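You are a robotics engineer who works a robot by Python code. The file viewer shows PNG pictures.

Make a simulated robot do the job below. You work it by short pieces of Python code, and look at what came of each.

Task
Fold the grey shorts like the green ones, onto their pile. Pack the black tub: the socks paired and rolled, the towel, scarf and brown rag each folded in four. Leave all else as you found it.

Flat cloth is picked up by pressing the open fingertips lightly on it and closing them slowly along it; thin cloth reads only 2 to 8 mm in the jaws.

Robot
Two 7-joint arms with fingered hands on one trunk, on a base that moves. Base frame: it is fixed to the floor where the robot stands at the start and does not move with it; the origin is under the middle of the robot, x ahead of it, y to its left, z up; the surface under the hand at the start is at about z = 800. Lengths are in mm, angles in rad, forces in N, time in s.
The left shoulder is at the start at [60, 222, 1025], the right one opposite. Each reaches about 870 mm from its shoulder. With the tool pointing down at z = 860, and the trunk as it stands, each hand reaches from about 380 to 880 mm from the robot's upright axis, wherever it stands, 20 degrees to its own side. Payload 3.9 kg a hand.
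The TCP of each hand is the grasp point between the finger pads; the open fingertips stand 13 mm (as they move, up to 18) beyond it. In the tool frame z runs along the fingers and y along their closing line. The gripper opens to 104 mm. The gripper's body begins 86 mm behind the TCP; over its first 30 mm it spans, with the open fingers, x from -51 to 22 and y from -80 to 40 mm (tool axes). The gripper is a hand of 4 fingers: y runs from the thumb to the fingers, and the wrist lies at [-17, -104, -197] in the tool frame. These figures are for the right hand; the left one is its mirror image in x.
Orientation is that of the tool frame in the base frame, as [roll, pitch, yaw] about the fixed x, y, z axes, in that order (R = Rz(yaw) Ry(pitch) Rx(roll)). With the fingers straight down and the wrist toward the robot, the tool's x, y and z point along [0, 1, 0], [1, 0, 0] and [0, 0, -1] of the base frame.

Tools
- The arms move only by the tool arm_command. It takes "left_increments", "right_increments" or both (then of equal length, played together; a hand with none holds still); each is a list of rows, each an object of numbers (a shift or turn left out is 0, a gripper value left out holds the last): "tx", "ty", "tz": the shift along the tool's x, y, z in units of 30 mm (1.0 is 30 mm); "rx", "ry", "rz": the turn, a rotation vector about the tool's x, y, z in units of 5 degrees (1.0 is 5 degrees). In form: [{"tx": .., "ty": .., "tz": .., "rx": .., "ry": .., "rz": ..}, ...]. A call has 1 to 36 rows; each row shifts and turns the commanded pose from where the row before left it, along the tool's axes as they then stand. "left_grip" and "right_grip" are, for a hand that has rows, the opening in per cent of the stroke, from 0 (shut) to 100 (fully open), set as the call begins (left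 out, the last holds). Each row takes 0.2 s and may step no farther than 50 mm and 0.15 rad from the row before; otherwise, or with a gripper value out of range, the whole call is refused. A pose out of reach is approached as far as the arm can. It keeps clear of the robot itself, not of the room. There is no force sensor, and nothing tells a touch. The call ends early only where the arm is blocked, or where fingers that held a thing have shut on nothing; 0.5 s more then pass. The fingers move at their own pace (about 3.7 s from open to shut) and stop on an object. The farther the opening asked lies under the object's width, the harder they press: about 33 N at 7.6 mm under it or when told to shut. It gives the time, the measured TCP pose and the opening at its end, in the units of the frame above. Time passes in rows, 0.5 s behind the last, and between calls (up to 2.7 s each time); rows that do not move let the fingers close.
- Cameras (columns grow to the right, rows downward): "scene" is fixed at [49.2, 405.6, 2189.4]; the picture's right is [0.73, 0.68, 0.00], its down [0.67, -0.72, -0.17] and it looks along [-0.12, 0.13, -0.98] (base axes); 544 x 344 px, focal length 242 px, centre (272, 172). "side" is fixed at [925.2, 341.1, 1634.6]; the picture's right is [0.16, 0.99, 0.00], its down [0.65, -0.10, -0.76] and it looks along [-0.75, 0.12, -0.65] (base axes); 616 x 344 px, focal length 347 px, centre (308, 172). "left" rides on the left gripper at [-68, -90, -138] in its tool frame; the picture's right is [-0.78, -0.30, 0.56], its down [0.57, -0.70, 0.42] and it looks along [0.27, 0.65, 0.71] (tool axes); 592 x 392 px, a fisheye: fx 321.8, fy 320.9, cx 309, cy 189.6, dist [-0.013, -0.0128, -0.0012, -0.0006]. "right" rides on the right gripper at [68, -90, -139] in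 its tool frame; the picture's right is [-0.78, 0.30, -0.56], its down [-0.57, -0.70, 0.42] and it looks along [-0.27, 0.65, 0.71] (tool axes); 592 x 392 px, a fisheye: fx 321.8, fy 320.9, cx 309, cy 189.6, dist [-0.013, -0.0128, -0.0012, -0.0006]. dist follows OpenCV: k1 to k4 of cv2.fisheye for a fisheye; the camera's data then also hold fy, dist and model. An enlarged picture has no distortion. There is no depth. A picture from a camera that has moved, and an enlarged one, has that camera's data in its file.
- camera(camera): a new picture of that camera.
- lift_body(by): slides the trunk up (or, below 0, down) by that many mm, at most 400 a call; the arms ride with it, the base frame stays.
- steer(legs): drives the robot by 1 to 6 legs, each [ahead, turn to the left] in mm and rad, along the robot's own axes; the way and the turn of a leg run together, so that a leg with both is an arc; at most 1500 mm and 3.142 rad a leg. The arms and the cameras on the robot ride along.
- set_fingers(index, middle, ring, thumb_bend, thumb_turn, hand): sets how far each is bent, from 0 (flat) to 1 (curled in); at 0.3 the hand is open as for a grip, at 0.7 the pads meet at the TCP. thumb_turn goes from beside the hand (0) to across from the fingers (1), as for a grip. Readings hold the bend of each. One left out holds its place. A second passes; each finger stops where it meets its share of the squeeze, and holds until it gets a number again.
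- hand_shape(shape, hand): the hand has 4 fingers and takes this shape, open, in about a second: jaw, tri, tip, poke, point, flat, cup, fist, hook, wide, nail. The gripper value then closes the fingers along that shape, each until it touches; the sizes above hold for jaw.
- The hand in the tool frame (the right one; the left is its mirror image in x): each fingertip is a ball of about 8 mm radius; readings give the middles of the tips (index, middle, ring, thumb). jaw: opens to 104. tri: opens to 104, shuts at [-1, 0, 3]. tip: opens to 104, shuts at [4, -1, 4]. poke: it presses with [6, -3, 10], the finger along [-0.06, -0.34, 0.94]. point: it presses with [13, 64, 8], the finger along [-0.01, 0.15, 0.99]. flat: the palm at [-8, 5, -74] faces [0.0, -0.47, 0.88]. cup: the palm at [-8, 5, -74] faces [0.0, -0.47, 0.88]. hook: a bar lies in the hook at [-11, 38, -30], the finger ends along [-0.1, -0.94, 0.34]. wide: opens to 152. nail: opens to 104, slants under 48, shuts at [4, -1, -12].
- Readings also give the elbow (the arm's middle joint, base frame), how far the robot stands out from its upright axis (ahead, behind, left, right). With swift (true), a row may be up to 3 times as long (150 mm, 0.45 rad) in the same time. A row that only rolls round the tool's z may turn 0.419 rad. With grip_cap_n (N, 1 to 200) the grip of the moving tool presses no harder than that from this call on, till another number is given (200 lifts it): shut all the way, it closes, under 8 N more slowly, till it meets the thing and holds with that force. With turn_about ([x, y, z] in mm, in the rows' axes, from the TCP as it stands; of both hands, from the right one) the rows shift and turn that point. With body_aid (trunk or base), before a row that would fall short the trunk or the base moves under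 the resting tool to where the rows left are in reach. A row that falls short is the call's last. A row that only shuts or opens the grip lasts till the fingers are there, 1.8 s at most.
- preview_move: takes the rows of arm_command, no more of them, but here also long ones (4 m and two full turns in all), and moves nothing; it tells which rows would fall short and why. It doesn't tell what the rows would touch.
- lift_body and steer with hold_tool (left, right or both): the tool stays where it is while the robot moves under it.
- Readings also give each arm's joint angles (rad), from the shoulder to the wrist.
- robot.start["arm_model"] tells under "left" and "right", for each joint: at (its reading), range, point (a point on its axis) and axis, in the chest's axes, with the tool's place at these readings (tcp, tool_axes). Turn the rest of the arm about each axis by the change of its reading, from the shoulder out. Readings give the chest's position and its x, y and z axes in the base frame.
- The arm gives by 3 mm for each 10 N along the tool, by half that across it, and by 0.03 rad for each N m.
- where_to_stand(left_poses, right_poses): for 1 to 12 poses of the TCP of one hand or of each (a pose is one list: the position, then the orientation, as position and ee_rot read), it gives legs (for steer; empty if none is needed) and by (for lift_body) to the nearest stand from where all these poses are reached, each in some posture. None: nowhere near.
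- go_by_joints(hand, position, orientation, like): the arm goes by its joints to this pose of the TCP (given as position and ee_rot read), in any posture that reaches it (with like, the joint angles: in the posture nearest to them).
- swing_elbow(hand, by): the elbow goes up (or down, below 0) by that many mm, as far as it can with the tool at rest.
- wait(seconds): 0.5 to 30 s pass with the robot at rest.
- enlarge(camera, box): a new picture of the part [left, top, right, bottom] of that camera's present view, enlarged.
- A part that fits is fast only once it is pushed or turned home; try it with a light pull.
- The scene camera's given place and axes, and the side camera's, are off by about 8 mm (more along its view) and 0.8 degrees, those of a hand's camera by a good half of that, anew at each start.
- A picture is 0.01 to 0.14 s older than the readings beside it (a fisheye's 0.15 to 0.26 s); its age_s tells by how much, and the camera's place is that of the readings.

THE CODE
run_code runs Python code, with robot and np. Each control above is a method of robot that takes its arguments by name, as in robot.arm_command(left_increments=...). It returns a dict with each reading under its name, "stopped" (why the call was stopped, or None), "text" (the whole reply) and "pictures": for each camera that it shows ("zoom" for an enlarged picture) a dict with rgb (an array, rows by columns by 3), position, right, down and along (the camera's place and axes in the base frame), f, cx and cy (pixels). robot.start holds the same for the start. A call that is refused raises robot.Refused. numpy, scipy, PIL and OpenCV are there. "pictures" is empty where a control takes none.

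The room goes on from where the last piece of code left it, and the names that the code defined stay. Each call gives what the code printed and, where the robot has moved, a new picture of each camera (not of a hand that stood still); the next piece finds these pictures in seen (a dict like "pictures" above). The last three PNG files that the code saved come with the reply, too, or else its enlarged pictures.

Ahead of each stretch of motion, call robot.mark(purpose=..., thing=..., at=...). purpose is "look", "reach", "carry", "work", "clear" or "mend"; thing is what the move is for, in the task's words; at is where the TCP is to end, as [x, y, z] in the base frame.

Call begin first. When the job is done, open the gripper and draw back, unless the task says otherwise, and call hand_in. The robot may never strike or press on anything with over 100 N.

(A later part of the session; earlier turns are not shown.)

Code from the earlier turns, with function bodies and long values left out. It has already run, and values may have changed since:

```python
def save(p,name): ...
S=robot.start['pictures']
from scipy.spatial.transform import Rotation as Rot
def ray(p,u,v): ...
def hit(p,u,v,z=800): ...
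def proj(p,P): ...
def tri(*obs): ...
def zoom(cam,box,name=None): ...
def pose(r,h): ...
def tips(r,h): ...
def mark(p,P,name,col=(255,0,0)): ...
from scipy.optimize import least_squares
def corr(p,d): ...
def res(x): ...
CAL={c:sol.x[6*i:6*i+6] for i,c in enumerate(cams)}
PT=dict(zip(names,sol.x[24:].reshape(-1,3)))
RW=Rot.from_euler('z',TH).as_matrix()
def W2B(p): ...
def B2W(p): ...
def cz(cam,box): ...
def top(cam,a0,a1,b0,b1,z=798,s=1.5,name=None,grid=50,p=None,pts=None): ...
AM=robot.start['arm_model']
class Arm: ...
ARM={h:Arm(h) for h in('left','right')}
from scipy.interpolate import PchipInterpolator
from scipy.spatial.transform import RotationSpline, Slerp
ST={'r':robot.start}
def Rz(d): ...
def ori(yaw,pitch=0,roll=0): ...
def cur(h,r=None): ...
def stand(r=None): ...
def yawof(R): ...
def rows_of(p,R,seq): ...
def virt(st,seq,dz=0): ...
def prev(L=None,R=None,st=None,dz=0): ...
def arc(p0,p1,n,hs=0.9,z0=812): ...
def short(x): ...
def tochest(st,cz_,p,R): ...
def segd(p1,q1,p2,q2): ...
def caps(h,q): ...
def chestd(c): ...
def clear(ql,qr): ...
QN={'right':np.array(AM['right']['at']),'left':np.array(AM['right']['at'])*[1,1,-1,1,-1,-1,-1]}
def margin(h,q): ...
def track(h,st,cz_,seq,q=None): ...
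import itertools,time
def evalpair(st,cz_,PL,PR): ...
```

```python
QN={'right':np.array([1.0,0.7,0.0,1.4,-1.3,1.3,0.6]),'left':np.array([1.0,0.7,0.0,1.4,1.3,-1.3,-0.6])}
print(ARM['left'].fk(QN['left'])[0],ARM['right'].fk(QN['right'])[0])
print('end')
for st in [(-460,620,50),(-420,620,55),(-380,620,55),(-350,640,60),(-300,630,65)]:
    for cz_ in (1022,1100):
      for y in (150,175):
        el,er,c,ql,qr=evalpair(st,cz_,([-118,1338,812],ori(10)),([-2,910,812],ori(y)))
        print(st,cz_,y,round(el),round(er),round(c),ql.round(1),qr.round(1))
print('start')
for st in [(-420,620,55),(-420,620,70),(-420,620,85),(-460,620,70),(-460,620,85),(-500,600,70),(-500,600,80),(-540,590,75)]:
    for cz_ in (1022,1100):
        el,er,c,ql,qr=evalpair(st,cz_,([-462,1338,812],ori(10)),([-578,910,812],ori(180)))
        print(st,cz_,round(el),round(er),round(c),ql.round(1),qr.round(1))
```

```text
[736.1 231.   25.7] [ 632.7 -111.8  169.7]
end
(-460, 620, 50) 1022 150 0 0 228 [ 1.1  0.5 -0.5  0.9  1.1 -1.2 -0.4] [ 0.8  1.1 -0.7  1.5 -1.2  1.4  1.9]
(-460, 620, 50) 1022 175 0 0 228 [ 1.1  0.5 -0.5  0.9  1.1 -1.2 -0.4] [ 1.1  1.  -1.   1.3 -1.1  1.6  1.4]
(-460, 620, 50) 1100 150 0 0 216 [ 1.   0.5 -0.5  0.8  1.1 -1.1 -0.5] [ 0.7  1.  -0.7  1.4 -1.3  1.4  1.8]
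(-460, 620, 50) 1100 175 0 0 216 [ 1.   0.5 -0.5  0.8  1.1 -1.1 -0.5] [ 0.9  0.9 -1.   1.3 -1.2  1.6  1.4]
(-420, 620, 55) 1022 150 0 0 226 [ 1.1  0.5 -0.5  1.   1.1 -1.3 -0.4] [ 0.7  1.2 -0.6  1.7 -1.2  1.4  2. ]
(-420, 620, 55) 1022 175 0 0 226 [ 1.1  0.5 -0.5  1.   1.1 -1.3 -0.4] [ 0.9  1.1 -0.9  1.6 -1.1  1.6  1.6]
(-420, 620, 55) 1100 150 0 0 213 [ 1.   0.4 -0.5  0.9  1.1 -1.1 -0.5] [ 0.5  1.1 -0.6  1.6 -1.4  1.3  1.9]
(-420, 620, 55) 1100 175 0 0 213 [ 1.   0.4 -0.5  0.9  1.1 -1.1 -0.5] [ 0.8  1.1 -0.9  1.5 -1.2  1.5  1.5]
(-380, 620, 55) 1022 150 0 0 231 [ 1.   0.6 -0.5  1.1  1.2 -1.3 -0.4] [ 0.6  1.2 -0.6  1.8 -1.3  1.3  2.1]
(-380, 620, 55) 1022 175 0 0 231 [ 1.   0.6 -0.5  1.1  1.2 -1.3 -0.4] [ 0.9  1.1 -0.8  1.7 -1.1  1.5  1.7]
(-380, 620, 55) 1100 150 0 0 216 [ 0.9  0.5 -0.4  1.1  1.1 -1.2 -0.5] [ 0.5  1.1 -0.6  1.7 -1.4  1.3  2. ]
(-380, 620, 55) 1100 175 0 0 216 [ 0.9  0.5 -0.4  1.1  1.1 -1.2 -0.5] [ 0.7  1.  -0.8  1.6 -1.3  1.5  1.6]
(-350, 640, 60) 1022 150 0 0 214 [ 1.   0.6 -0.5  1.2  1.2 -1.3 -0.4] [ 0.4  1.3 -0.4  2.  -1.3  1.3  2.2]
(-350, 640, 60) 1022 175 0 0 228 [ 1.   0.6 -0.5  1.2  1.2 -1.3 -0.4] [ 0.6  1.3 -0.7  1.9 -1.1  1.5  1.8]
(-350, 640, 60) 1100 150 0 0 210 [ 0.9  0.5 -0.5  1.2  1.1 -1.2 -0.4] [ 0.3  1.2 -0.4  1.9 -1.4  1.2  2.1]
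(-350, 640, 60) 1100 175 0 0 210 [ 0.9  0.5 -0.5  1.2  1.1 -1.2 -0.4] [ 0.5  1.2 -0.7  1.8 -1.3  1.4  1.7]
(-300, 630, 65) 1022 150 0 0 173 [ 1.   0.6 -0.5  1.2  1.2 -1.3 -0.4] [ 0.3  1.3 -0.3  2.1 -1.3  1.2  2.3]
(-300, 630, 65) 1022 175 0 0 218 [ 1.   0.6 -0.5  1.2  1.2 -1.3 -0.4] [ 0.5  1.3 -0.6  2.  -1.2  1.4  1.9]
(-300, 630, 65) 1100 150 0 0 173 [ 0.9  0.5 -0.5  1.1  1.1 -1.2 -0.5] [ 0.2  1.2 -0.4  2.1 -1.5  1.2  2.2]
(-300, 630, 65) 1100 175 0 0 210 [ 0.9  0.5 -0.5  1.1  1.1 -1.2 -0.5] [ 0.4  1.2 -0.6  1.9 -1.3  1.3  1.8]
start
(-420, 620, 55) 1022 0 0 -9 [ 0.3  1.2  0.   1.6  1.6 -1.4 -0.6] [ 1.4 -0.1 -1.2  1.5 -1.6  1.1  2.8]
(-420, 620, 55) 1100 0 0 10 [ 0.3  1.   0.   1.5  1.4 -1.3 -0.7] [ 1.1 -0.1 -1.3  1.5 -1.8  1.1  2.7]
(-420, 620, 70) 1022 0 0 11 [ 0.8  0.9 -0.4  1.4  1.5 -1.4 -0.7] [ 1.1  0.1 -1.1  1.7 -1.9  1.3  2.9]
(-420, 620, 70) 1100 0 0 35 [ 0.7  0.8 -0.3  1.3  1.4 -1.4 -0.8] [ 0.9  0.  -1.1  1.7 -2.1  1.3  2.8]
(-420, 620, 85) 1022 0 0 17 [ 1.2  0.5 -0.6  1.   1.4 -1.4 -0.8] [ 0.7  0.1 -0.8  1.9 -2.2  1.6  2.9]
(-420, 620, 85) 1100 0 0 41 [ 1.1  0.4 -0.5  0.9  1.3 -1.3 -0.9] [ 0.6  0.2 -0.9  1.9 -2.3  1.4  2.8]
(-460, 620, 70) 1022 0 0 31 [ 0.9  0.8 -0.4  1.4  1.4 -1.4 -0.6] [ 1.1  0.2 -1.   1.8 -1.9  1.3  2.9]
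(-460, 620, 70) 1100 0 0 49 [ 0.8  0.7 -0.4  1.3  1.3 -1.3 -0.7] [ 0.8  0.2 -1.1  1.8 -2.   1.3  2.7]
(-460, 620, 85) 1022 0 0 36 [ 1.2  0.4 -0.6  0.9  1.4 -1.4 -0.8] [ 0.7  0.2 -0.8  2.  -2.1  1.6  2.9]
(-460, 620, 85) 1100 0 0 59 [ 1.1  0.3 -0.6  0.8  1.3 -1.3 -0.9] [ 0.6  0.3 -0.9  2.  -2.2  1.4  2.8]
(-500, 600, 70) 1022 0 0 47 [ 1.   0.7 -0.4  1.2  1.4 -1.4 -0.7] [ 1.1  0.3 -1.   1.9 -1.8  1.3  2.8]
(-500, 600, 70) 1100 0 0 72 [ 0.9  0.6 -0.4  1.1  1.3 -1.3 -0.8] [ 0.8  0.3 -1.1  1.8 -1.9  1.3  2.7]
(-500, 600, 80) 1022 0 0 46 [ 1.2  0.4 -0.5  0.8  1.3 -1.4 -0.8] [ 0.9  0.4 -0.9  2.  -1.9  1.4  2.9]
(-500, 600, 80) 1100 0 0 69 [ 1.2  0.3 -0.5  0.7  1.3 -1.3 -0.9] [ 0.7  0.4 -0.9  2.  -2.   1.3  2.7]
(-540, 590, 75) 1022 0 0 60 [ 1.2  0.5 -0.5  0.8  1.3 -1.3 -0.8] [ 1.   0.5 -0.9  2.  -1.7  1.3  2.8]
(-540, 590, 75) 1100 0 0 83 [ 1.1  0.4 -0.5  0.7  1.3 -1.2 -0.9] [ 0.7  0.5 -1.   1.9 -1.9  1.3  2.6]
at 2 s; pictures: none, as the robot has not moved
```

```python
out=[]
for a0,b0,hd,cz_ in itertools.product((-520,-490,-460,-430),(600,630,660),(50,57,64),(1060,1130)):
    st=(a0,b0,hd)
    e1,e2,c,ql,qr=evalpair(st,cz_,([-462,1338,812],ori(10)),([-578,910,812],ori(170)))
    e3,e4,c2,ql2,qr2=evalpair(st,cz_,([-118,1338,812],ori(15)),([-2,910,812],ori(180)))
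    if max(e1,e2,e3,e4)<2: out.append((round(c),st,cz_,round(ql2[3],2),round(qr2[3],2),round(margin('right',qr),2),round(margin('left',ql),2)))
for o in sorted(out,reverse=True)[:25]: print(o)
print(tri((corr(S['scene'],CAL['scene']),103,200),(corr(S['side'],CAL['side']),47,101)))
zoom('side',[0,0,260,200],'a.png'); zoom('scene',[0,100,190,300],'b.png');
```

```text
(29, (-430, 600, 50), 1130, np.float64(0.83), np.float64(1.22), np.float64(0.19), np.float64(0.69))
(19, (-460, 600, 50), 1130, np.float64(0.57), np.float64(1.12), np.float64(0.28), np.float64(0.71))
(17, (-490, 600, 50), 1060, np.float64(0.35), np.float64(1.09), np.float64(0.25), np.float64(0.65))
(16, (-430, 600, 57), 1060, np.float64(0.62), np.float64(1.43), np.float64(0.13), np.float64(0.62))
(13, (-430, 630, 50), 1130, np.float64(1.07), np.float64(1.34), np.float64(0.22), np.float64(0.7))
(13, (-520, 630, 50), 1060, np.float64(0.56), np.float64(1.09), np.float64(0.23), np.float64(0.68))
(9, (-460, 600, 50), 1060, np.float64(0.77), np.float64(1.2), np.float64(0.21), np.float64(0.64))
(8, (-490, 630, 50), 1130, np.float64(0.69), np.float64(1.13), np.float64(0.33), np.float64(0.74))
(7, (-460, 630, 57), 1130, np.float64(0.52), np.float64(1.37), np.float64(0.26), np.float64(0.72))
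(6, (-430, 600, 50), 1060, np.float64(0.96), np.float64(1.31), np.float64(0.18), np.float64(0.63))
(5, (-520, 660, 50), 1130, np.float64(0.75), np.float64(1.12), np.float64(0.34), np.float64(0.76))
(4, (-430, 630, 57), 1130, np.float64(0.82), np.float64(1.46), np.float64(0.22), np.float64(0.7))
(2, (-460, 660, 64), 1130, np.float64(0.36), np.float64(1.55), np.float64(0.26), np.float64(0.72))
(2, (-490, 660, 57), 1130, np.float64(0.63), np.float64(1.36), np.float64(0.27), np.float64(0.74))
(1, (-430, 660, 50), 1130, np.float64(1.25), np.float64(1.45), np.float64(0.23), np.float64(0.71))
(1, (-430, 630, 50), 1060, np.float64(1.17), np.float64(1.42), np.float64(0.12), np.float64(0.64))
(1, (-460, 630, 50), 1130, np.float64(0.91), np.float64(1.24), np.float64(0.29), np.float64(0.72))
(1, (-520, 660, 57), 1060, np.float64(0.39), np.float64(1.33), np.float64(0.14), np.float64(0.68))
(-1, (-430, 660, 64), 1130, np.float64(0.78), np.float64(1.65), np.float64(0.22), np.float64(0.71))
(-1, (-430, 660, 57), 1130, np.float64(1.06), np.float64(1.56), np.float64(0.2), np.float64(0.72))
(-1, (-460, 660, 57), 1130, np.float64(0.89), np.float64(1.46), np.float64(0.24), np.float64(0.73))
(-1, (-460, 660, 50), 1130, np.float64(1.12), np.float64(1.35), np.float64(0.26), np.float64(0.73))
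(-1, (-490, 660, 50), 1130, np.float64(0.96), np.float64(1.24), np.float64(0.3), np.float64(0.75))
(-4, (-430, 630, 64), 1060, np.float64(0.57), np.float64(1.64), np.float64(0.11), np.float64(0.63))
(-6, (-490, 630, 50), 1060, np.float64(0.85), np.float64(1.22), np.float64(0.19), np.float64(0.67))
(array([-576.9, -317.1,  908.5]), [210.7, 210.7])
at 2 s; pictures: a.png, b.png
```

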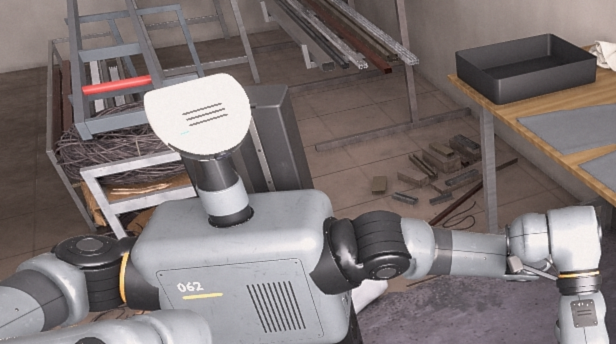

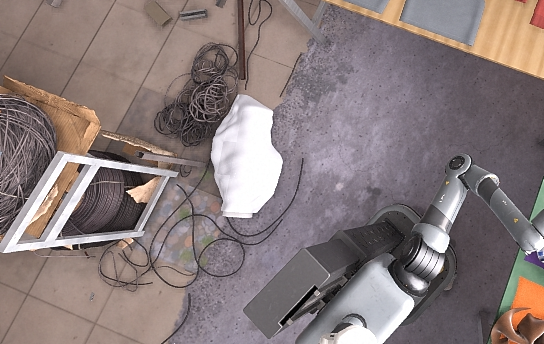

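```python
from scipy.interpolate import CubicSpline
CMD={}
def upd(r,hands=None):
    ST['r']=r
    return r
def path(starts,ways,v=40,w=0.13,ease=True,nmin=1):
    "starts {h:(p,R)}, ways {h:[(p,R)..]} of equal length -> {h:[poses]}"
    K={h:[starts[h]]+[(np.array(p,float),R) for p,R in ways[h]] for h in ways}
    n=len(next(iter(K.values())))
    seg=[max(max(np.linalg.norm(K[h][i+1][0]-K[h][i][0])/v,Rot.from_matrix(K[h][i][1].T@K[h][i+1][1]).magnitude()/w,1e-3) for h in K) for i in range(n-1)]
    s=np.r_[0,np.cumsum(seg)]
    F={}
    for h in K:
        P=np.array([k[0] for k in K[h]]); RR=Rot.from_matrix([k[1] for k in K[h]])
        F[h]=(PchipInterpolator(s,P) if n>2 else (lambda t,P=P:P[0]+np.outer(t/s[-1],P[1]-P[0])),Slerp(s,RR))
    ss=np.linspace(0,s[-1],400); d=np.zeros(399)
    for h in K:
        P=F[h][0](ss); RR=F[h][1](ss)
        d=np.maximum(d,np.maximum(np.linalg.norm(np.diff(P,axis=0),axis=1)/v,(RR[:-1].inv()*RR[1:]).magnitude()/w))
    c=np.r_[0,np.cumsum(d+1e-9)]; tot=c[-1]
    N=max(nmin,int(np.ceil(tot+(1.2 if ease and tot>1.5 else 0))))
    wt=np.ones(N)
    if ease and N>3: wt[0]=.55; wt[-1]=.4; wt[-2]=.8
    t=np.interp(np.cumsum(wt)/wt.sum()*tot,c,ss); t[-1]=s[-1]
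    return {h:list(zip(F[h][0](t),F[h][1](t).as_matrix())) for h in K}
def start_of(h): return CMD[h] if h in CMD else cur(h)
def play(seqs,lg=None,rg=None,dry=False,quiet=False,**kw):
    n=max(len(s) for s in seqs.values())
    seqs={h:s+[s[-1]]*(n-len(s)) for h,s in seqs.items()}
    if dry:
        x=robot.preview_move(**{h+'_increments':rows_of(*start_of(h),s[:36]) for h,s in seqs.items()}); print(n,'rows:',x['text'].split('left fingertips')[0].split('right fingertips')[0].strip()); return x
    for i in range(0,n,36):
        a={h+'_increments':rows_of(*start_of(h),s[i:i+36]) for h,s in seqs.items()}
        if lg is not None and 'left' in seqs: a['left_grip']=lg
        if rg is not None and 'right' in seqs: a['right_grip']=rg
        r=robot.arm_command(**a,**kw); upd(r)
        if r['stopped']:
            print('STOPPED',r['stopped']); print(r['text'])
            for h in seqs: CMD.pop(h,None)
            return r
        for h,s in seqs.items(): CMD[h]=s[i:i+36][-1]
    if not quiet: rep(seqs.keys())
    return r
def rep(hs=('left','right')):
    r=ST['r']
    for h in hs:
        p,R=cur(h); e=(p-CMD[h][0]) if h in CMD else None
        print(h,'t',r['t'],'at',p,'yaw %.0f'%yawof(R),'err',e,'w',r[h+'_grip_width'],'q',np.round(r[h+'_joint angles'],1),'elb',B2W(r[h+'_elbow']).round())
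def go(L=None,R=None,v=40,w=0.13,ease=True,nmin=1,**kw):
    ways={h:x for h,x in(('left',L),('right',R)) if x is not None}
    return play(path({h:start_of(h) for h in ways},ways,v,w,ease,nmin),**kw)
def mk(purpose,thing,at): robot.mark(purpose=purpose,thing=thing,at=[float(x) for x in W2B(at)])
def sim_legs(s,legs):
    a,b,h=s; h=np.radians(h)
    for d,t in legs:
        c=d if abs(t)<1e-6 else 2*d/t*np.sin(t/2); a+=c*np.cos(h+t/2); b+=c*np.sin(h+t/2); h+=t
    return np.array([a,b,np.degrees(h)])
def drive(legs,**kw):
    r=robot.steer(legs=[[float(d),float(t)] for d,t in legs],**kw); upd(r); CMD.clear(); print('stand',stand(),r['stopped']); return r
def lift(by,**kw):
    r=robot.lift_body(by=by,**kw); upd(r); CMD.clear(); print('chest',r['chest position'],r['stopped']); return r
goal=np.array([-470,600,72.])
s0=stand()
f=lambda x: sim_legs(s0,[(0,x[0]),(x[1],0),(260,np.radians(goal[2]-s0[2])-x[0])])[:2]-goal[:2]
x=least_squares(f,[2.7,520]).x
legs=[(0,x[0]),(x[1],0),(260,np.radians(goal[2]-s0[2])-x[0])]; print(legs,sim_legs(s0,legs))
mk('reach','grey shorts',[-578,910,815])
lift(80)
r=drive(legs); rep()
```

```text
[(0, np.float64(2.7996055419477304)), (np.float64(541.0121190416139), 0), (260, np.float64(-1.154505386569072))] [-470.  600.   72.]
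chest [0.4, 0.3, 1102.4] None
stand [-485.7  605.7   73. ] None
left t 16.6 at [-867.1 1083.9 1024.2] yaw 73 err None w 103.7 q [-0.5  1.   1.1  2.3  1.4 -1.7  0.1] elb [-946.  726.  985.]
right t 16.6 at [-372.9 1102.2 1039.6] yaw 73 err None w 103.7 q [ 1.6  0.8 -1.1  1.8 -1.9  1.6 -1.9] elb [ -80.  855. 1190.]
at 17 s; pictures: scene, right, left, side
```

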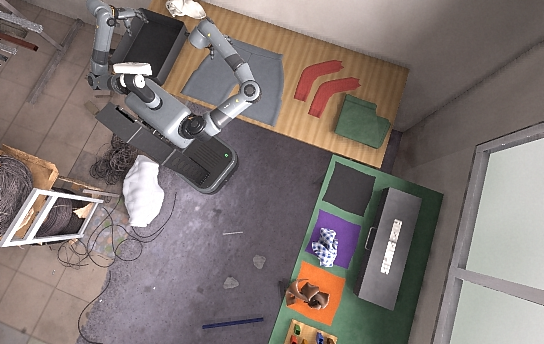

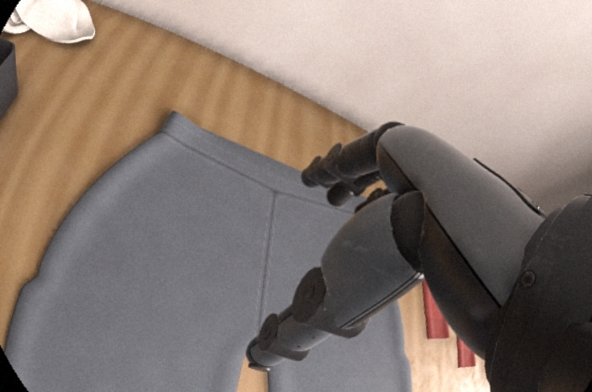

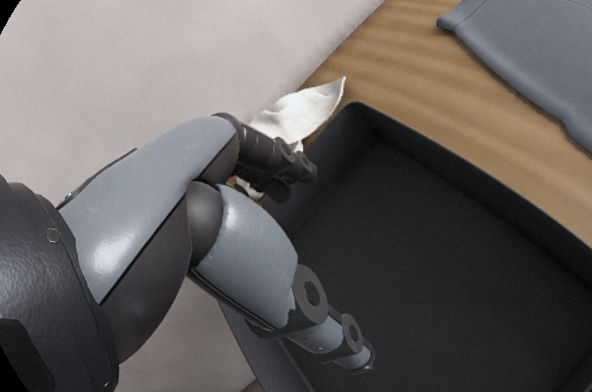

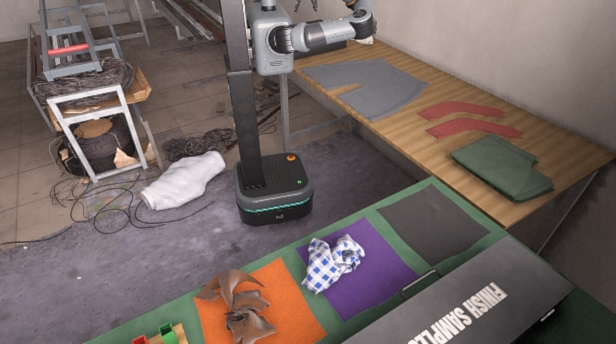

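```python
HC={}
for h in('left','right'):
    R0=pose(robot.start,h)[1]; HC[h]=np.r_[R0.T@CAL[h][:3],R0.T@CAL[h][3:]]
def hcorr(h,p):
    R=pose(ST['r'],h)[1]; return corr(p,np.r_[R@HC[h][:3],R@HC[h][3:]])
def hcam(h): return hcorr(h,robot.camera(camera=h)['pictures'][h])
def hz(h,box,name=None): return hcorr(h,zoom(h,box,name))
pr=hcam('right'); pl=hcam('left')
top(None,-700,0,950,1450,s=1.2,name='a.png',p=pr,pts=[B2W(PT[k]) for k in('waistL','seam','crotch')])
top(None,-800,-350,1000,1450,s=1.5,name='b.png',p=pl,pts=[B2W(PT[k]) for k in('waistL','seam','crotch')])
L=[([-680,1270,980],ori(45)),([-462,1338,880],ori(10))]
R=[([-480,990,980],ori(135)),([-578,910,880],ori(175))]
go(L,R,dry=True)
L+=[([-462,1338,812],ori(10))]; R+=[([-578,910,812],ori(175))]
go(L,R,dry=True);
```

```text
16 rows: right hand would fall short: row 14, 15, 16 (row 14: joint 7 at its end (1 is at the shoulder); short by 25.0 mm and 0.105 rad; another posture of the arm reaches the last pose; with body_aid the robot looks for a place from which the rows are in reach)
18 rows: right hand would fall short: row 15, 16 (row 15: joint 7 at its end (1 is at the shoulder); short by 20.0 mm and 0.087 rad; another posture of the arm reaches the last pose; with body_aid the robot looks for a place from which the rows are in reach)
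at 17 s; pictures: scene, side, a.png, b.png
```

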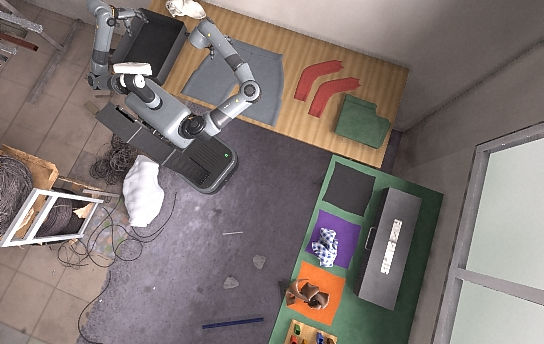

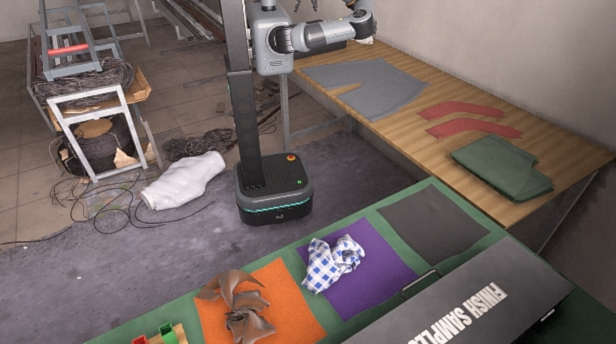

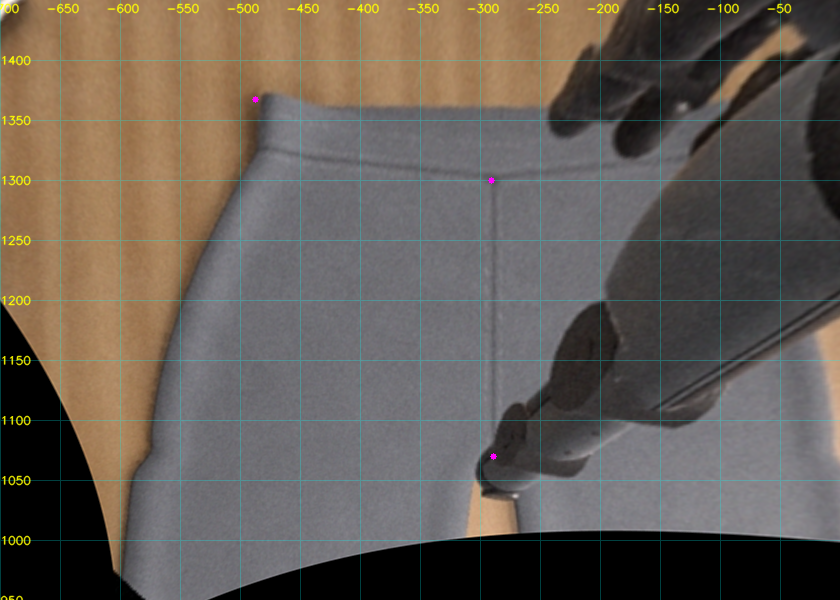

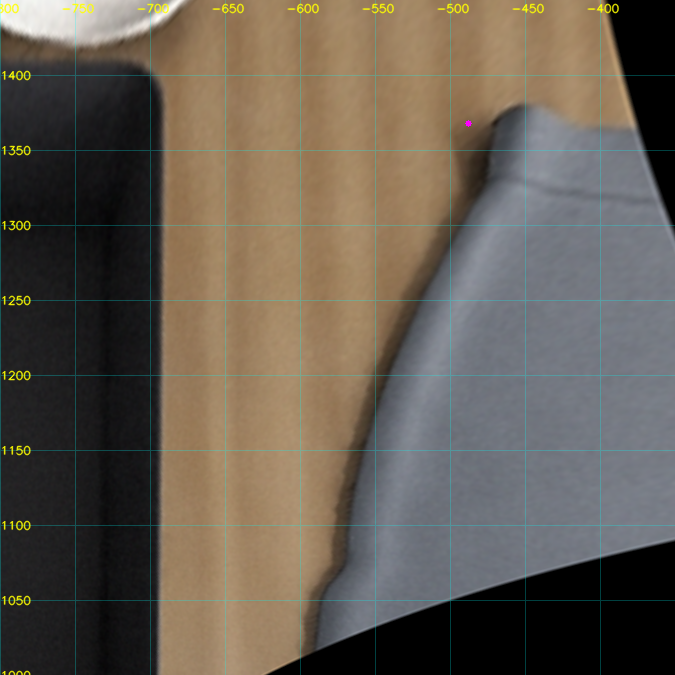

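```python
QN={'right':np.array([1.0,0.7,-0.5,1.4,1.3,-1.3,-0.4]),'left':np.array([1.0,0.7,-0.5,1.4,1.3,-1.3,-0.4])}
print(ARM['left'].fk(QN['left'])[0],ARM['right'].fk(QN['right'])[0])
def chz(): return ST['r']['chest position'][2]
def gj(h,p,R,like=None):
    if like is None:
        (like,e),=track(h,stand(),chz(),[(p,R)]); print('like',like.round(2),round(e,1))
    r=robot.go_by_joints(hand=h,position=[float(x) for x in W2B(p)],orientation=[float(x) for x in Rot.from_matrix(RW@R).as_euler('xyz')],like=[float(x) for x in like])
    upd(r); CMD.pop(h,None); print(r['stopped']); rep([h]); return r
for P in [([-500,950,960],ori(160)),([-578,910,812],ori(178))]:
    print(track('right',stand(),chz(),[P]))
mk('reach','grey shorts',[-578,910,815])
try:
    gj('right',[-500,950,960],ori(160))
except robot.Refused as e: print('refused',e)
```

```text
[ 705.2  137.8 -154.7] [ 705.3 -138.  -155. ]
[(array([ 1.1,  0.6, -0.9,  2.4,  1.2, -1.3,  0.3]), np.float64(1.0663925493938594e-06))]
[(array([ 0.8,  0.3, -1.3,  2.2,  1. , -1.2, -0. ]), np.float64(9.4842900447523e-05))]
like [ 1.1  0.6 -0.9  2.4  1.2 -1.3  0.3] 0.0
None
right t 21.0 at [-500.3  949.9  960.2] yaw 160 err None w 103.7 q [ 1.1  0.6 -0.9  2.4  1.3 -1.3  0.3] elb [ -80.  846. 1025.]
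at 21 s; pictures: scene, right, side
```

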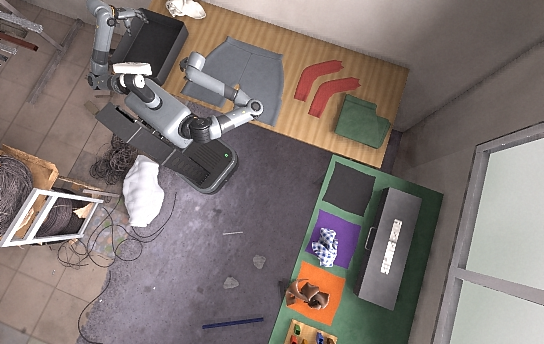

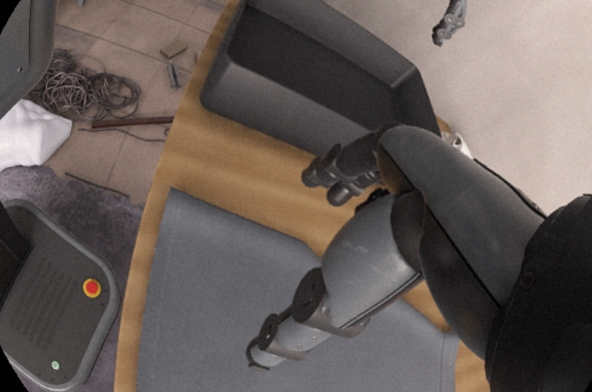

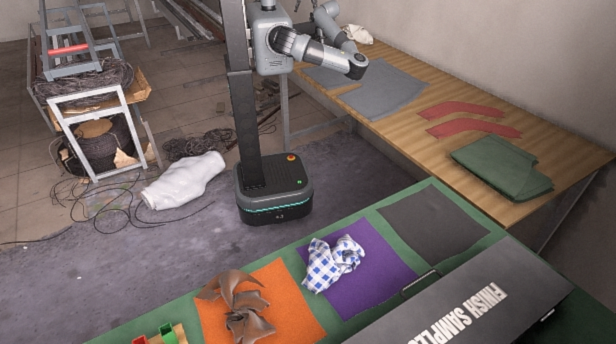

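```python
L=[([-680,1270,980],ori(45)),([-480,1332,890],ori(10)),([-464,1335,845],ori(5))]
R=[([-540,930,920],ori(170)),([-572,912,875],ori(177)),([-580,908,845],ori(178))]
x=go(L,R,dry=True)
if x.get('every row is in reach') is not None:
    mk('reach','grey shorts',[-464,1335,845])
    r=go(L,R,lg=50,rg=50)
    for h in('left','right'): print(r[h+'_fingertips'],r[h+'_bend'])
```

```text
15 rows: every row is in reach
left t 24.7 at [-463.7 1334.6  844.9] yaw 5 err [ 0.3 -0.4 -0.1] w 50.7 q [ 1.   0.7 -0.6  1.1  1.5 -1.3 -0.8] elb [-724. 1026. 1019.]
right t 24.7 at [-580.1  908.3  844.5] yaw 178 err [-0.1  0.3 -0.5] w 52.3 q [ 1.   0.4 -1.3  2.2  1.1 -1.1  0.1] elb [-134.  856.  977.]
[[-9.9, 34.0, 3.9], [10.7, 34.2, 3.8], [31.7, 33.7, 0.0], [-0.5, -34.3, 3.5]] [0.5, 0.5, 0.5, 0.51, 1.0]
[[10.5, 33.2, 3.8], [-11.3, 33.7, 3.4], [-32.3, 34.9, -0.2], [0.3, -35.9, 2.0]] [0.5, 0.5, 0.5, 0.5, 1.0]
at 25 s; pictures: scene, right, left, side
```

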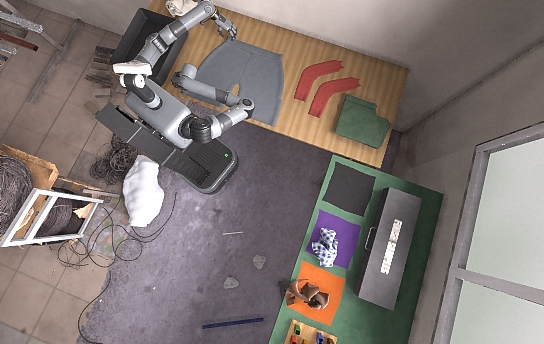

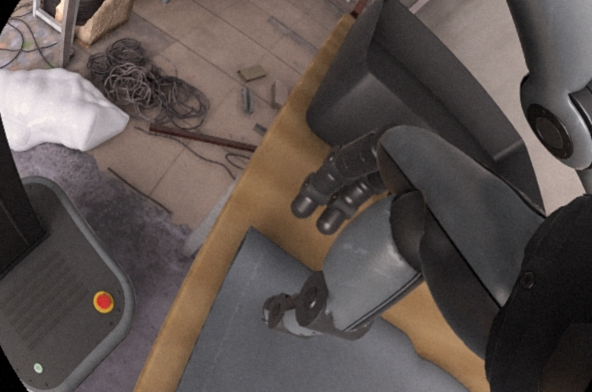

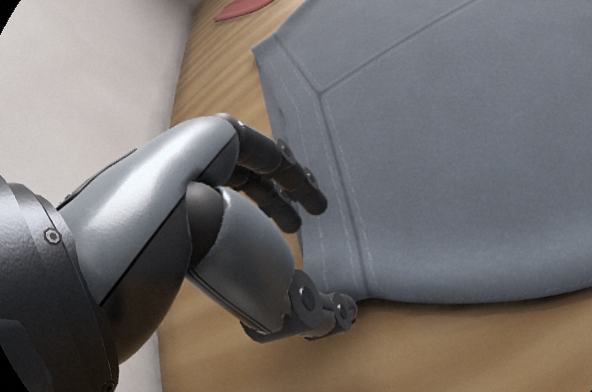

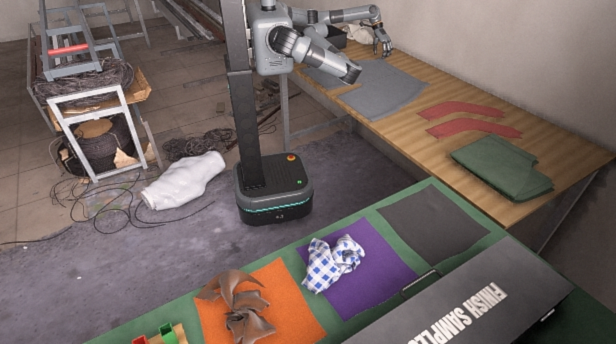

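```python
def tz(h): return B2W(tips(ST['r'],h))
r=go([([-464,1335,805],ori(5))],[([-580,908,805],ori(178))],v=12)
for h in('left','right'): print(r[h+'_fingertips'],r[h+'_bend'],np.round(r[h+'_ee_rot'],3).tolist())
hz('right',[200,170,420,392],'a.png'); hz('left',[240,150,440,380],'b.png');
```

```text
left t 26.2 at [-462.5 1334.7  815.2] yaw 5 err [ 1.5 -0.3 10.2] w 50.7 q [ 1.   0.7 -0.6  1.1  1.5 -1.3 -0.9] elb [-719. 1023. 1007.]
right t 26.2 at [-581.4  907.1  812. ] yaw 178 err [-1.4 -0.9  7. ] w 52.6 q [ 1.   0.4 -1.4  2.2  1.  -1.1  0.1] elb [-136.  850.  965.]
[[-10.0, 33.3, 4.1], [10.8, 32.4, 2.5], [31.7, 33.7, 0.0], [-0.5, -34.3, 3.5]] [0.51, 0.51, 0.5, 0.5, 1.0] [3.128, -0.006, 2.051]
[[10.5, 33.2, 3.8], [-11.3, 33.7, 3.4], [-32.3, 34.9, -0.2], [-0.4, -36.1, 2.6]] [0.51, 0.5, 0.5, 0.5, 1.0] [-3.134, 0.007, -1.222]
at 26 s; pictures: scene, right, left, side, a.png, b.png
```

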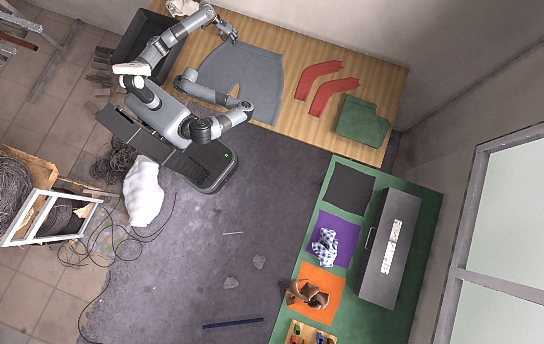

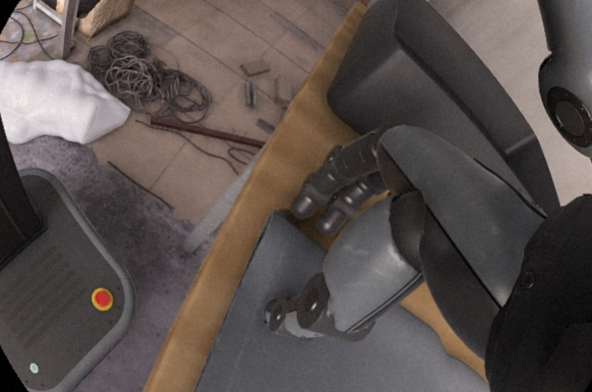

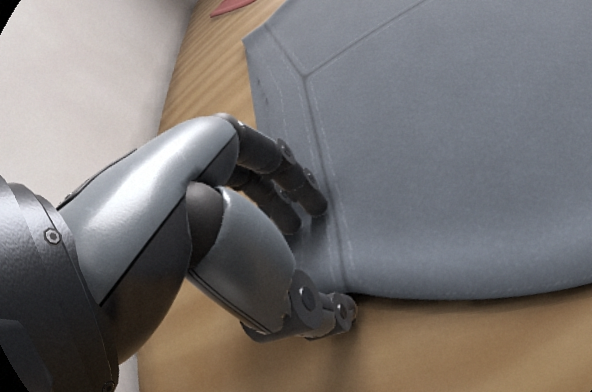

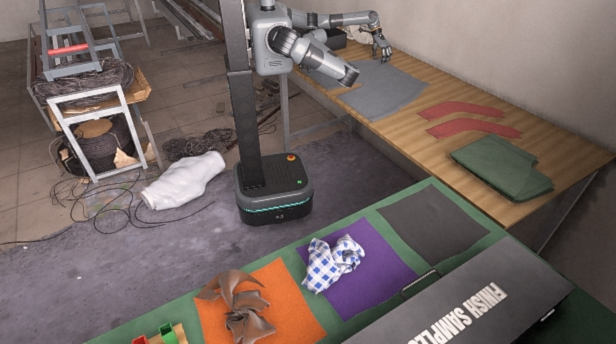

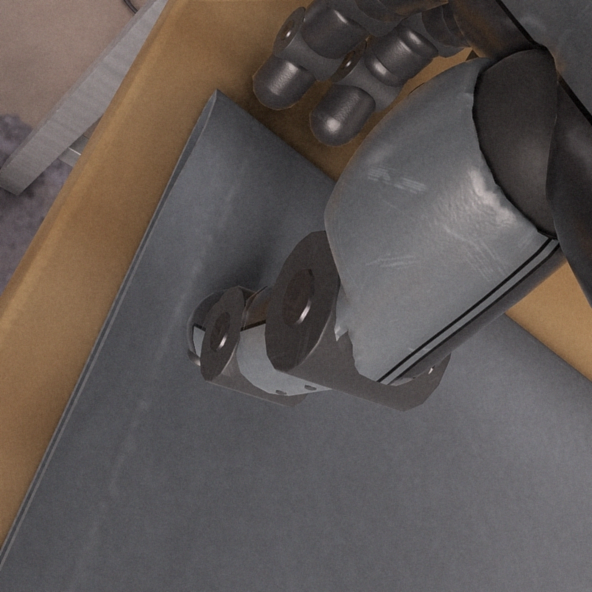

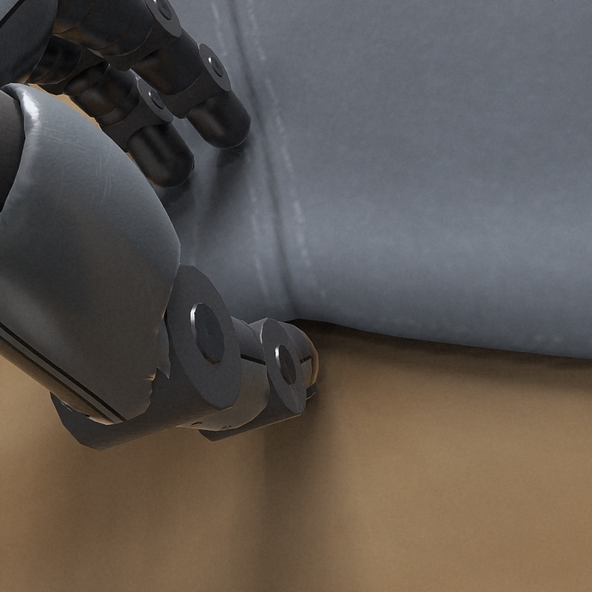

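```python
mk('work','grey shorts',[-464,1335,812])
r=play({'left':[(np.array([-464,1335,812.]),ori(5))]*11,'right':[(np.array([-580,908,809.]),ori(178))]*11},lg=0,rg=0)
for h in('left','right'): print(r[h+'_fingertips'],r[h+'_bend'])
hz('right',[200,170,420,392],'a.png'); hz('left',[240,150,440,380],'b.png');
```

```text
left t 28.9 at [-462.5 1334.1  816.6] yaw 5 err [ 1.5 -0.9  4.6] w 5.1 q [ 1.   0.7 -0.6  1.1  1.5 -1.3 -0.9] elb [-720. 1023. 1008.]
right t 28.9 at [-580.  908.  812.] yaw 178 err [-0. -0.  3.] w 0.0 q [ 1.   0.4 -1.3  2.2  1.  -1.1  0.1] elb [-134.  849.  965.]
[[-9.3, 19.7, 3.0], [11.0, 16.8, 3.9], [29.3, -0.7, 0.5], [-0.4, -6.1, 4.5]] [0.6, 0.63, 0.72, 0.7, 1.0]
[[6.2, -2.7, 1.7], [-11.1, -1.4, 2.8], [-28.5, 0.0, -0.2], [-1.1, -18.4, 1.5]] [0.72, 0.73, 0.72, 0.6, 1.0]
at 30 s; pictures: scene, right, left, side, a.png, b.png
```

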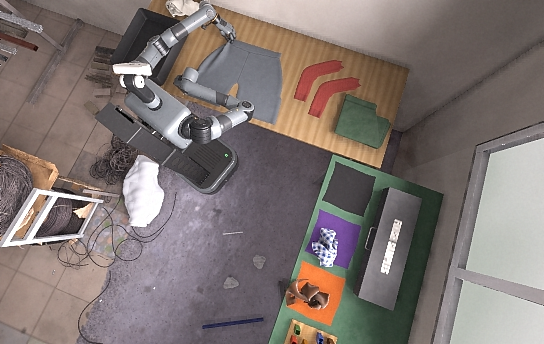

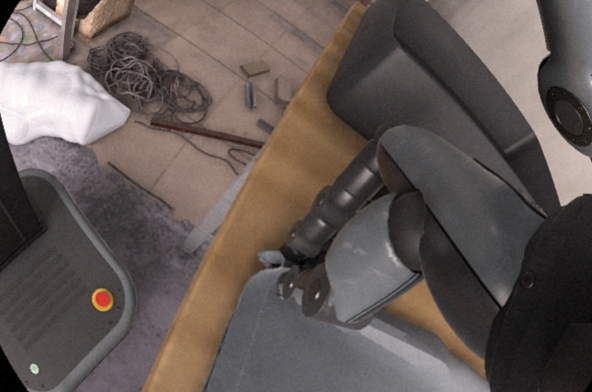

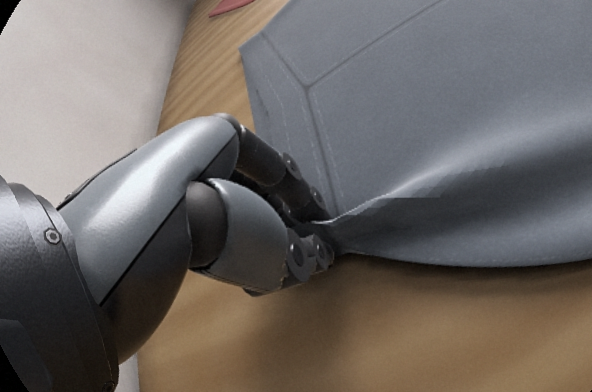

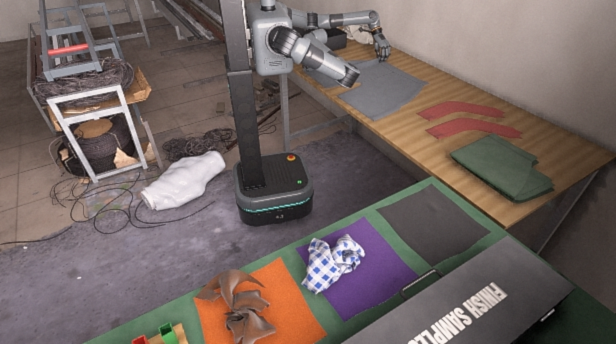

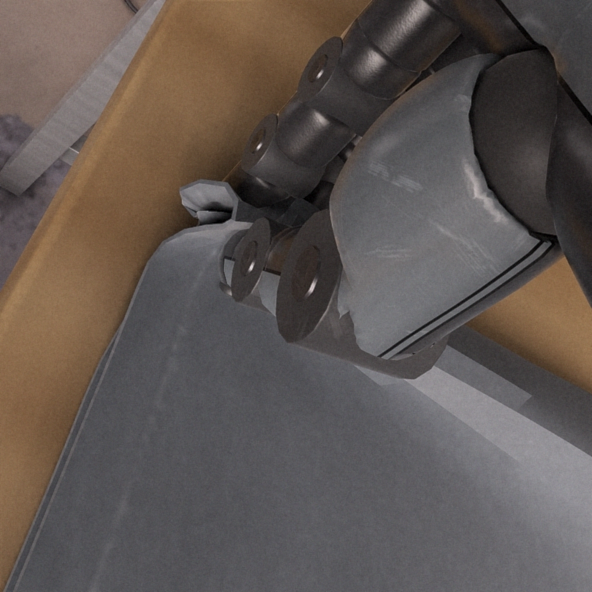

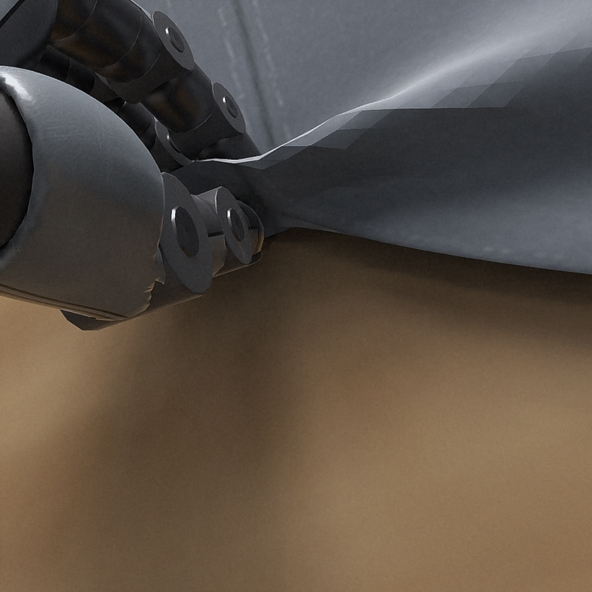

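```python
mk('work','grey shorts',[-400,1335,885])
r=go([([-455,1335,835],ori(5)),([-405,1335,880],ori(5))],[([-565,908,838],ori(178)),([-485,910,920],ori(178))],v=22)
for h in('left','right'): print(r[h+'_fingertips'],r[h+'_bend'])
zoom('side',[290,20,450,130],'a.png');
```

```text
left t 31.6 at [-404.6 1335.2  879.7] yaw 5 err [ 0.4  0.2 -0.3] w 4.7 q [ 1.1  0.6 -0.7  1.   1.5 -1.3 -0.7] elb [-686. 1038. 1040.]
right t 31.6 at [-484.4  910.8  919.9] yaw 178 err [ 0.6  0.8 -0.1] w 0.0 q [ 1.   0.7 -1.   2.5  1.4 -1.2  0. ] elb [ -57.  821. 1018.]
[[-8.0, 16.2, 3.9], [11.0, 16.8, 2.9], [29.6, 11.3, -0.3], [1.4, 0.9, 1.0]] [0.64, 0.64, 0.68, 0.7, 1.0]
[[6.9, -3.5, 1.6], [-10.6, -0.7, 3.3], [-28.5, 0.0, -0.2], [-0.8, -16.8, 2.1]] [0.72, 0.72, 0.72, 0.61, 1.0]
at 32 s; pictures: scene, right, left, side, a.png
```

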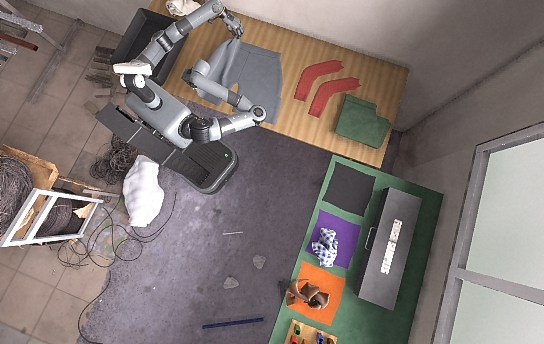

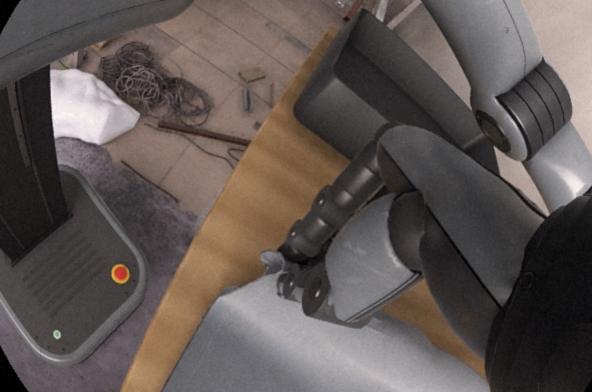

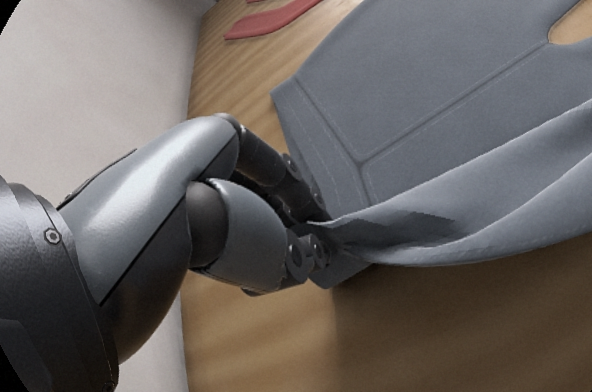

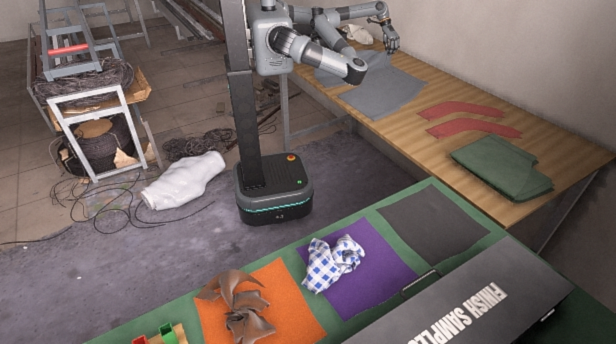

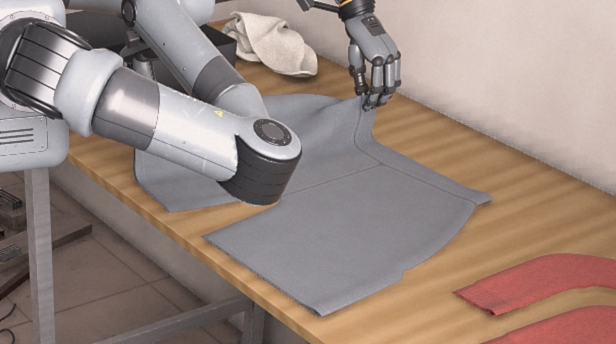

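```python
top('scene',-450,100,840,1420,z=800,s=1.3,name='a.png')
L=[([-300,1335,962],ori(5)),([-250,1335,935],ori(5))]; R=[([-305,912,1062],ori(178)),([-220,912,1020],ori(178))]
go(L,R,v=28,dry=True)
for st in [(-486,606,52),(-486,606,46),(-450,640,52),(-440,650,55)]:
    el,er,c,ql,qr=evalpair(st,chz(),([-123,1335,822],ori(5)),([-10,910,822],ori(178)))
    e2,e3,c2,ql2,qr2=evalpair(st,chz(),([-290,1335,962],ori(5)),([-290,912,1062],ori(178)))
    print(st,round(el),round(er),round(c),ql.round(1),qr.round(1),round(e2),round(e3),round(c2),qr2.round(1))
```

```text
14 rows: left hand would fall short: row 11, 12, 13 (row 11: the arm is stretched; short by 15.0 mm and 0.0 rad; no clear posture reaches the last pose from here; it does with the base 100.0 mm ahead and 0.0 to the left; it does with the tool turned by [0.471, 0.244, 0.0] rad about the base axes; with body_aid the robot looks for a place from which the rows are in reach)
(-486, 606, 52) 20 0 213 [ 1.4  0.3 -0.9  0.2  1.6 -1.  -0.8] [ 0.9  1.  -0.8  1.6  1.9 -1.6 -1.5] 0 0 197 [ 1.3  0.8 -0.6  2.1  2.1 -1.6 -0.5]
(-486, 606, 46) 0 0 228 [ 1.1  0.5 -0.6  0.6  1.3 -1.1 -0.6] [ 1.   0.8 -0.9  1.4  1.9 -1.6 -1.5] 0 0 191 [ 1.4  0.6 -0.7  2.   2.1 -1.6 -0.6]
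(-450, 640, 52) 0 0 224 [ 1.   0.6 -0.6  1.   1.2 -1.1 -0.5] [ 0.8  1.1 -0.7  1.8  1.9 -1.6 -1.4] 0 0 148 [ 1.3  0.7 -0.6  2.2  2.1 -1.5 -0.4]
(-440, 650, 55) 0 0 221 [ 1.   0.5 -0.7  1.   1.2 -1.1 -0.5] [ 0.7  1.1 -0.6  1.9  1.9 -1.5 -1.4] 0 0 136 [ 1.2  0.8 -0.5  2.3  2.1 -1.5 -0.3]
at 32 s; pictures: scene, side, a.png
```

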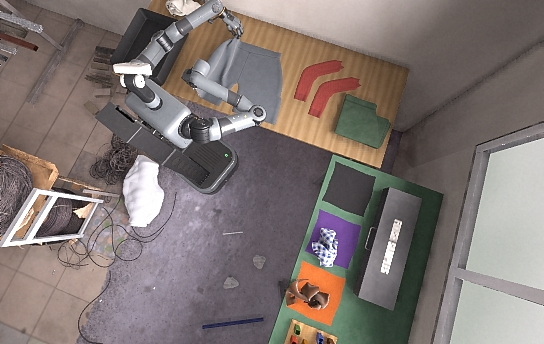

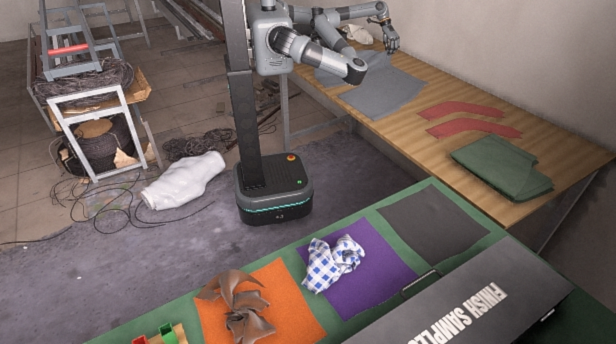

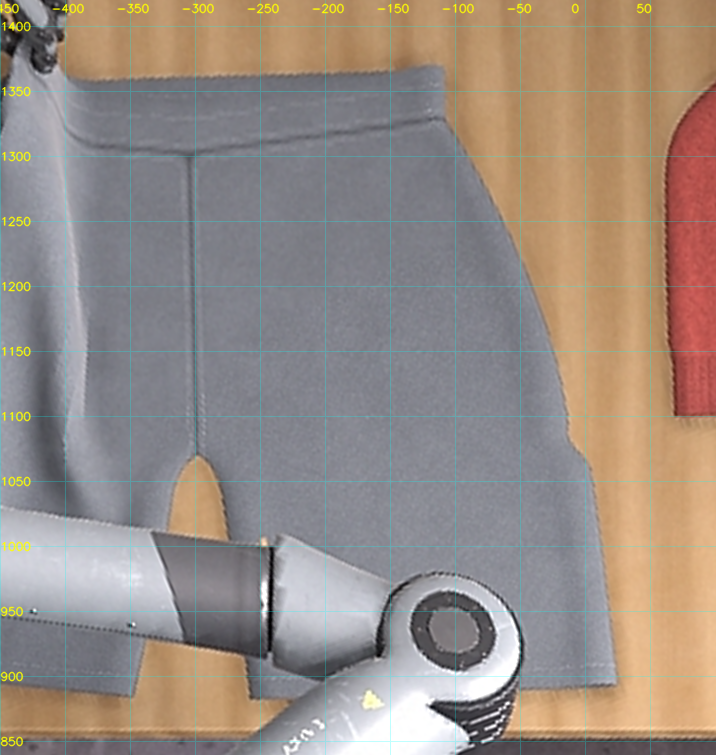

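```python
L=[([-345,1333,938],ori(5)),([-320,1333,952],ori(5))]; R=[([-370,912,1028],ori(178)),([-320,913,1055],ori(178))]
st=sim_legs(stand(),[(50,-0.44)]); print(st)
print(prev([L[-1],([-135,1337,822],ori(5))],[R[-1],([-15,918,822],ori(178))],st)['text'][:400])
print(evalpair(st,chz(),L[-1],R[-1]))
x=go(L,R,v=28,dry=True)
if x.get('every row is in reach') is not None:
    mk('work','grey shorts',L[-1][0])
    go(L,R,v=28)
    drive([(50,-0.44)],hold_tool='both'); rep()
```

```text
[-461.3  648.9   47.8]
every row is in reach
left fingertips at the last pose, as now bent (base frame): [[-949.0, 1090.0, 818.0], [-964.0, 1102.0, 819.0], [-982.0, 1110.0, 822.0], [-965.0, 1084.0, 821.0]]
right fingertips at the last pose, as now bent (base frame): [[-570.0, 885.0, 820.0], [-584.0, 897.0, 819.0], [-597.0, 909.0, 822.0], [-565.0, 901.0, 820.0]]
(np.float64(0.00010704214174368971), np.float64(4.9049982566376776e-05), np.float64(125.57317460841648), array([ 0.6,  1.2, -0.2,  1.7,  1.6, -1.3, -0.3]), array([ 1.3,  0.6, -0.7,  2.2,  2.1, -1.5, -0.4]))
9 rows: every row is in reach
left t 34.0 at [-319.7 1332.8  951.3] yaw 5 err [ 0.3 -0.2 -0.7] w 4.7 q [ 1.4  0.4 -0.7  0.7  1.5 -1.3 -0.7] elb [-604. 1040. 1096.]
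right t 34.0 at [-319.9  913.2 1054.4] yaw 178 err [ 0.1  0.2 -0.6] w 0.0 q [ 0.9  1.1 -0.2  2.4  2.1 -1.5 -0.3] elb [  16.  733. 1069.]
stand [-459.9  653.3   47.9] None
left t 38.8 at [-323.6 1333.2  951.1] yaw 5 err None w 4.7 q [ 0.6  1.3 -0.3  1.7  1.6 -1.3 -0.3] elb [-690. 1121. 1055.]
right t 38.8 at [-321.1  913.6 1054.5] yaw 178 err None w 0.0 q [ 1.3  0.6 -0.6  2.2  2.  -1.5 -0.4] elb [   9.  716. 1080.]
at 39 s; pictures: scene, right, left, side
```

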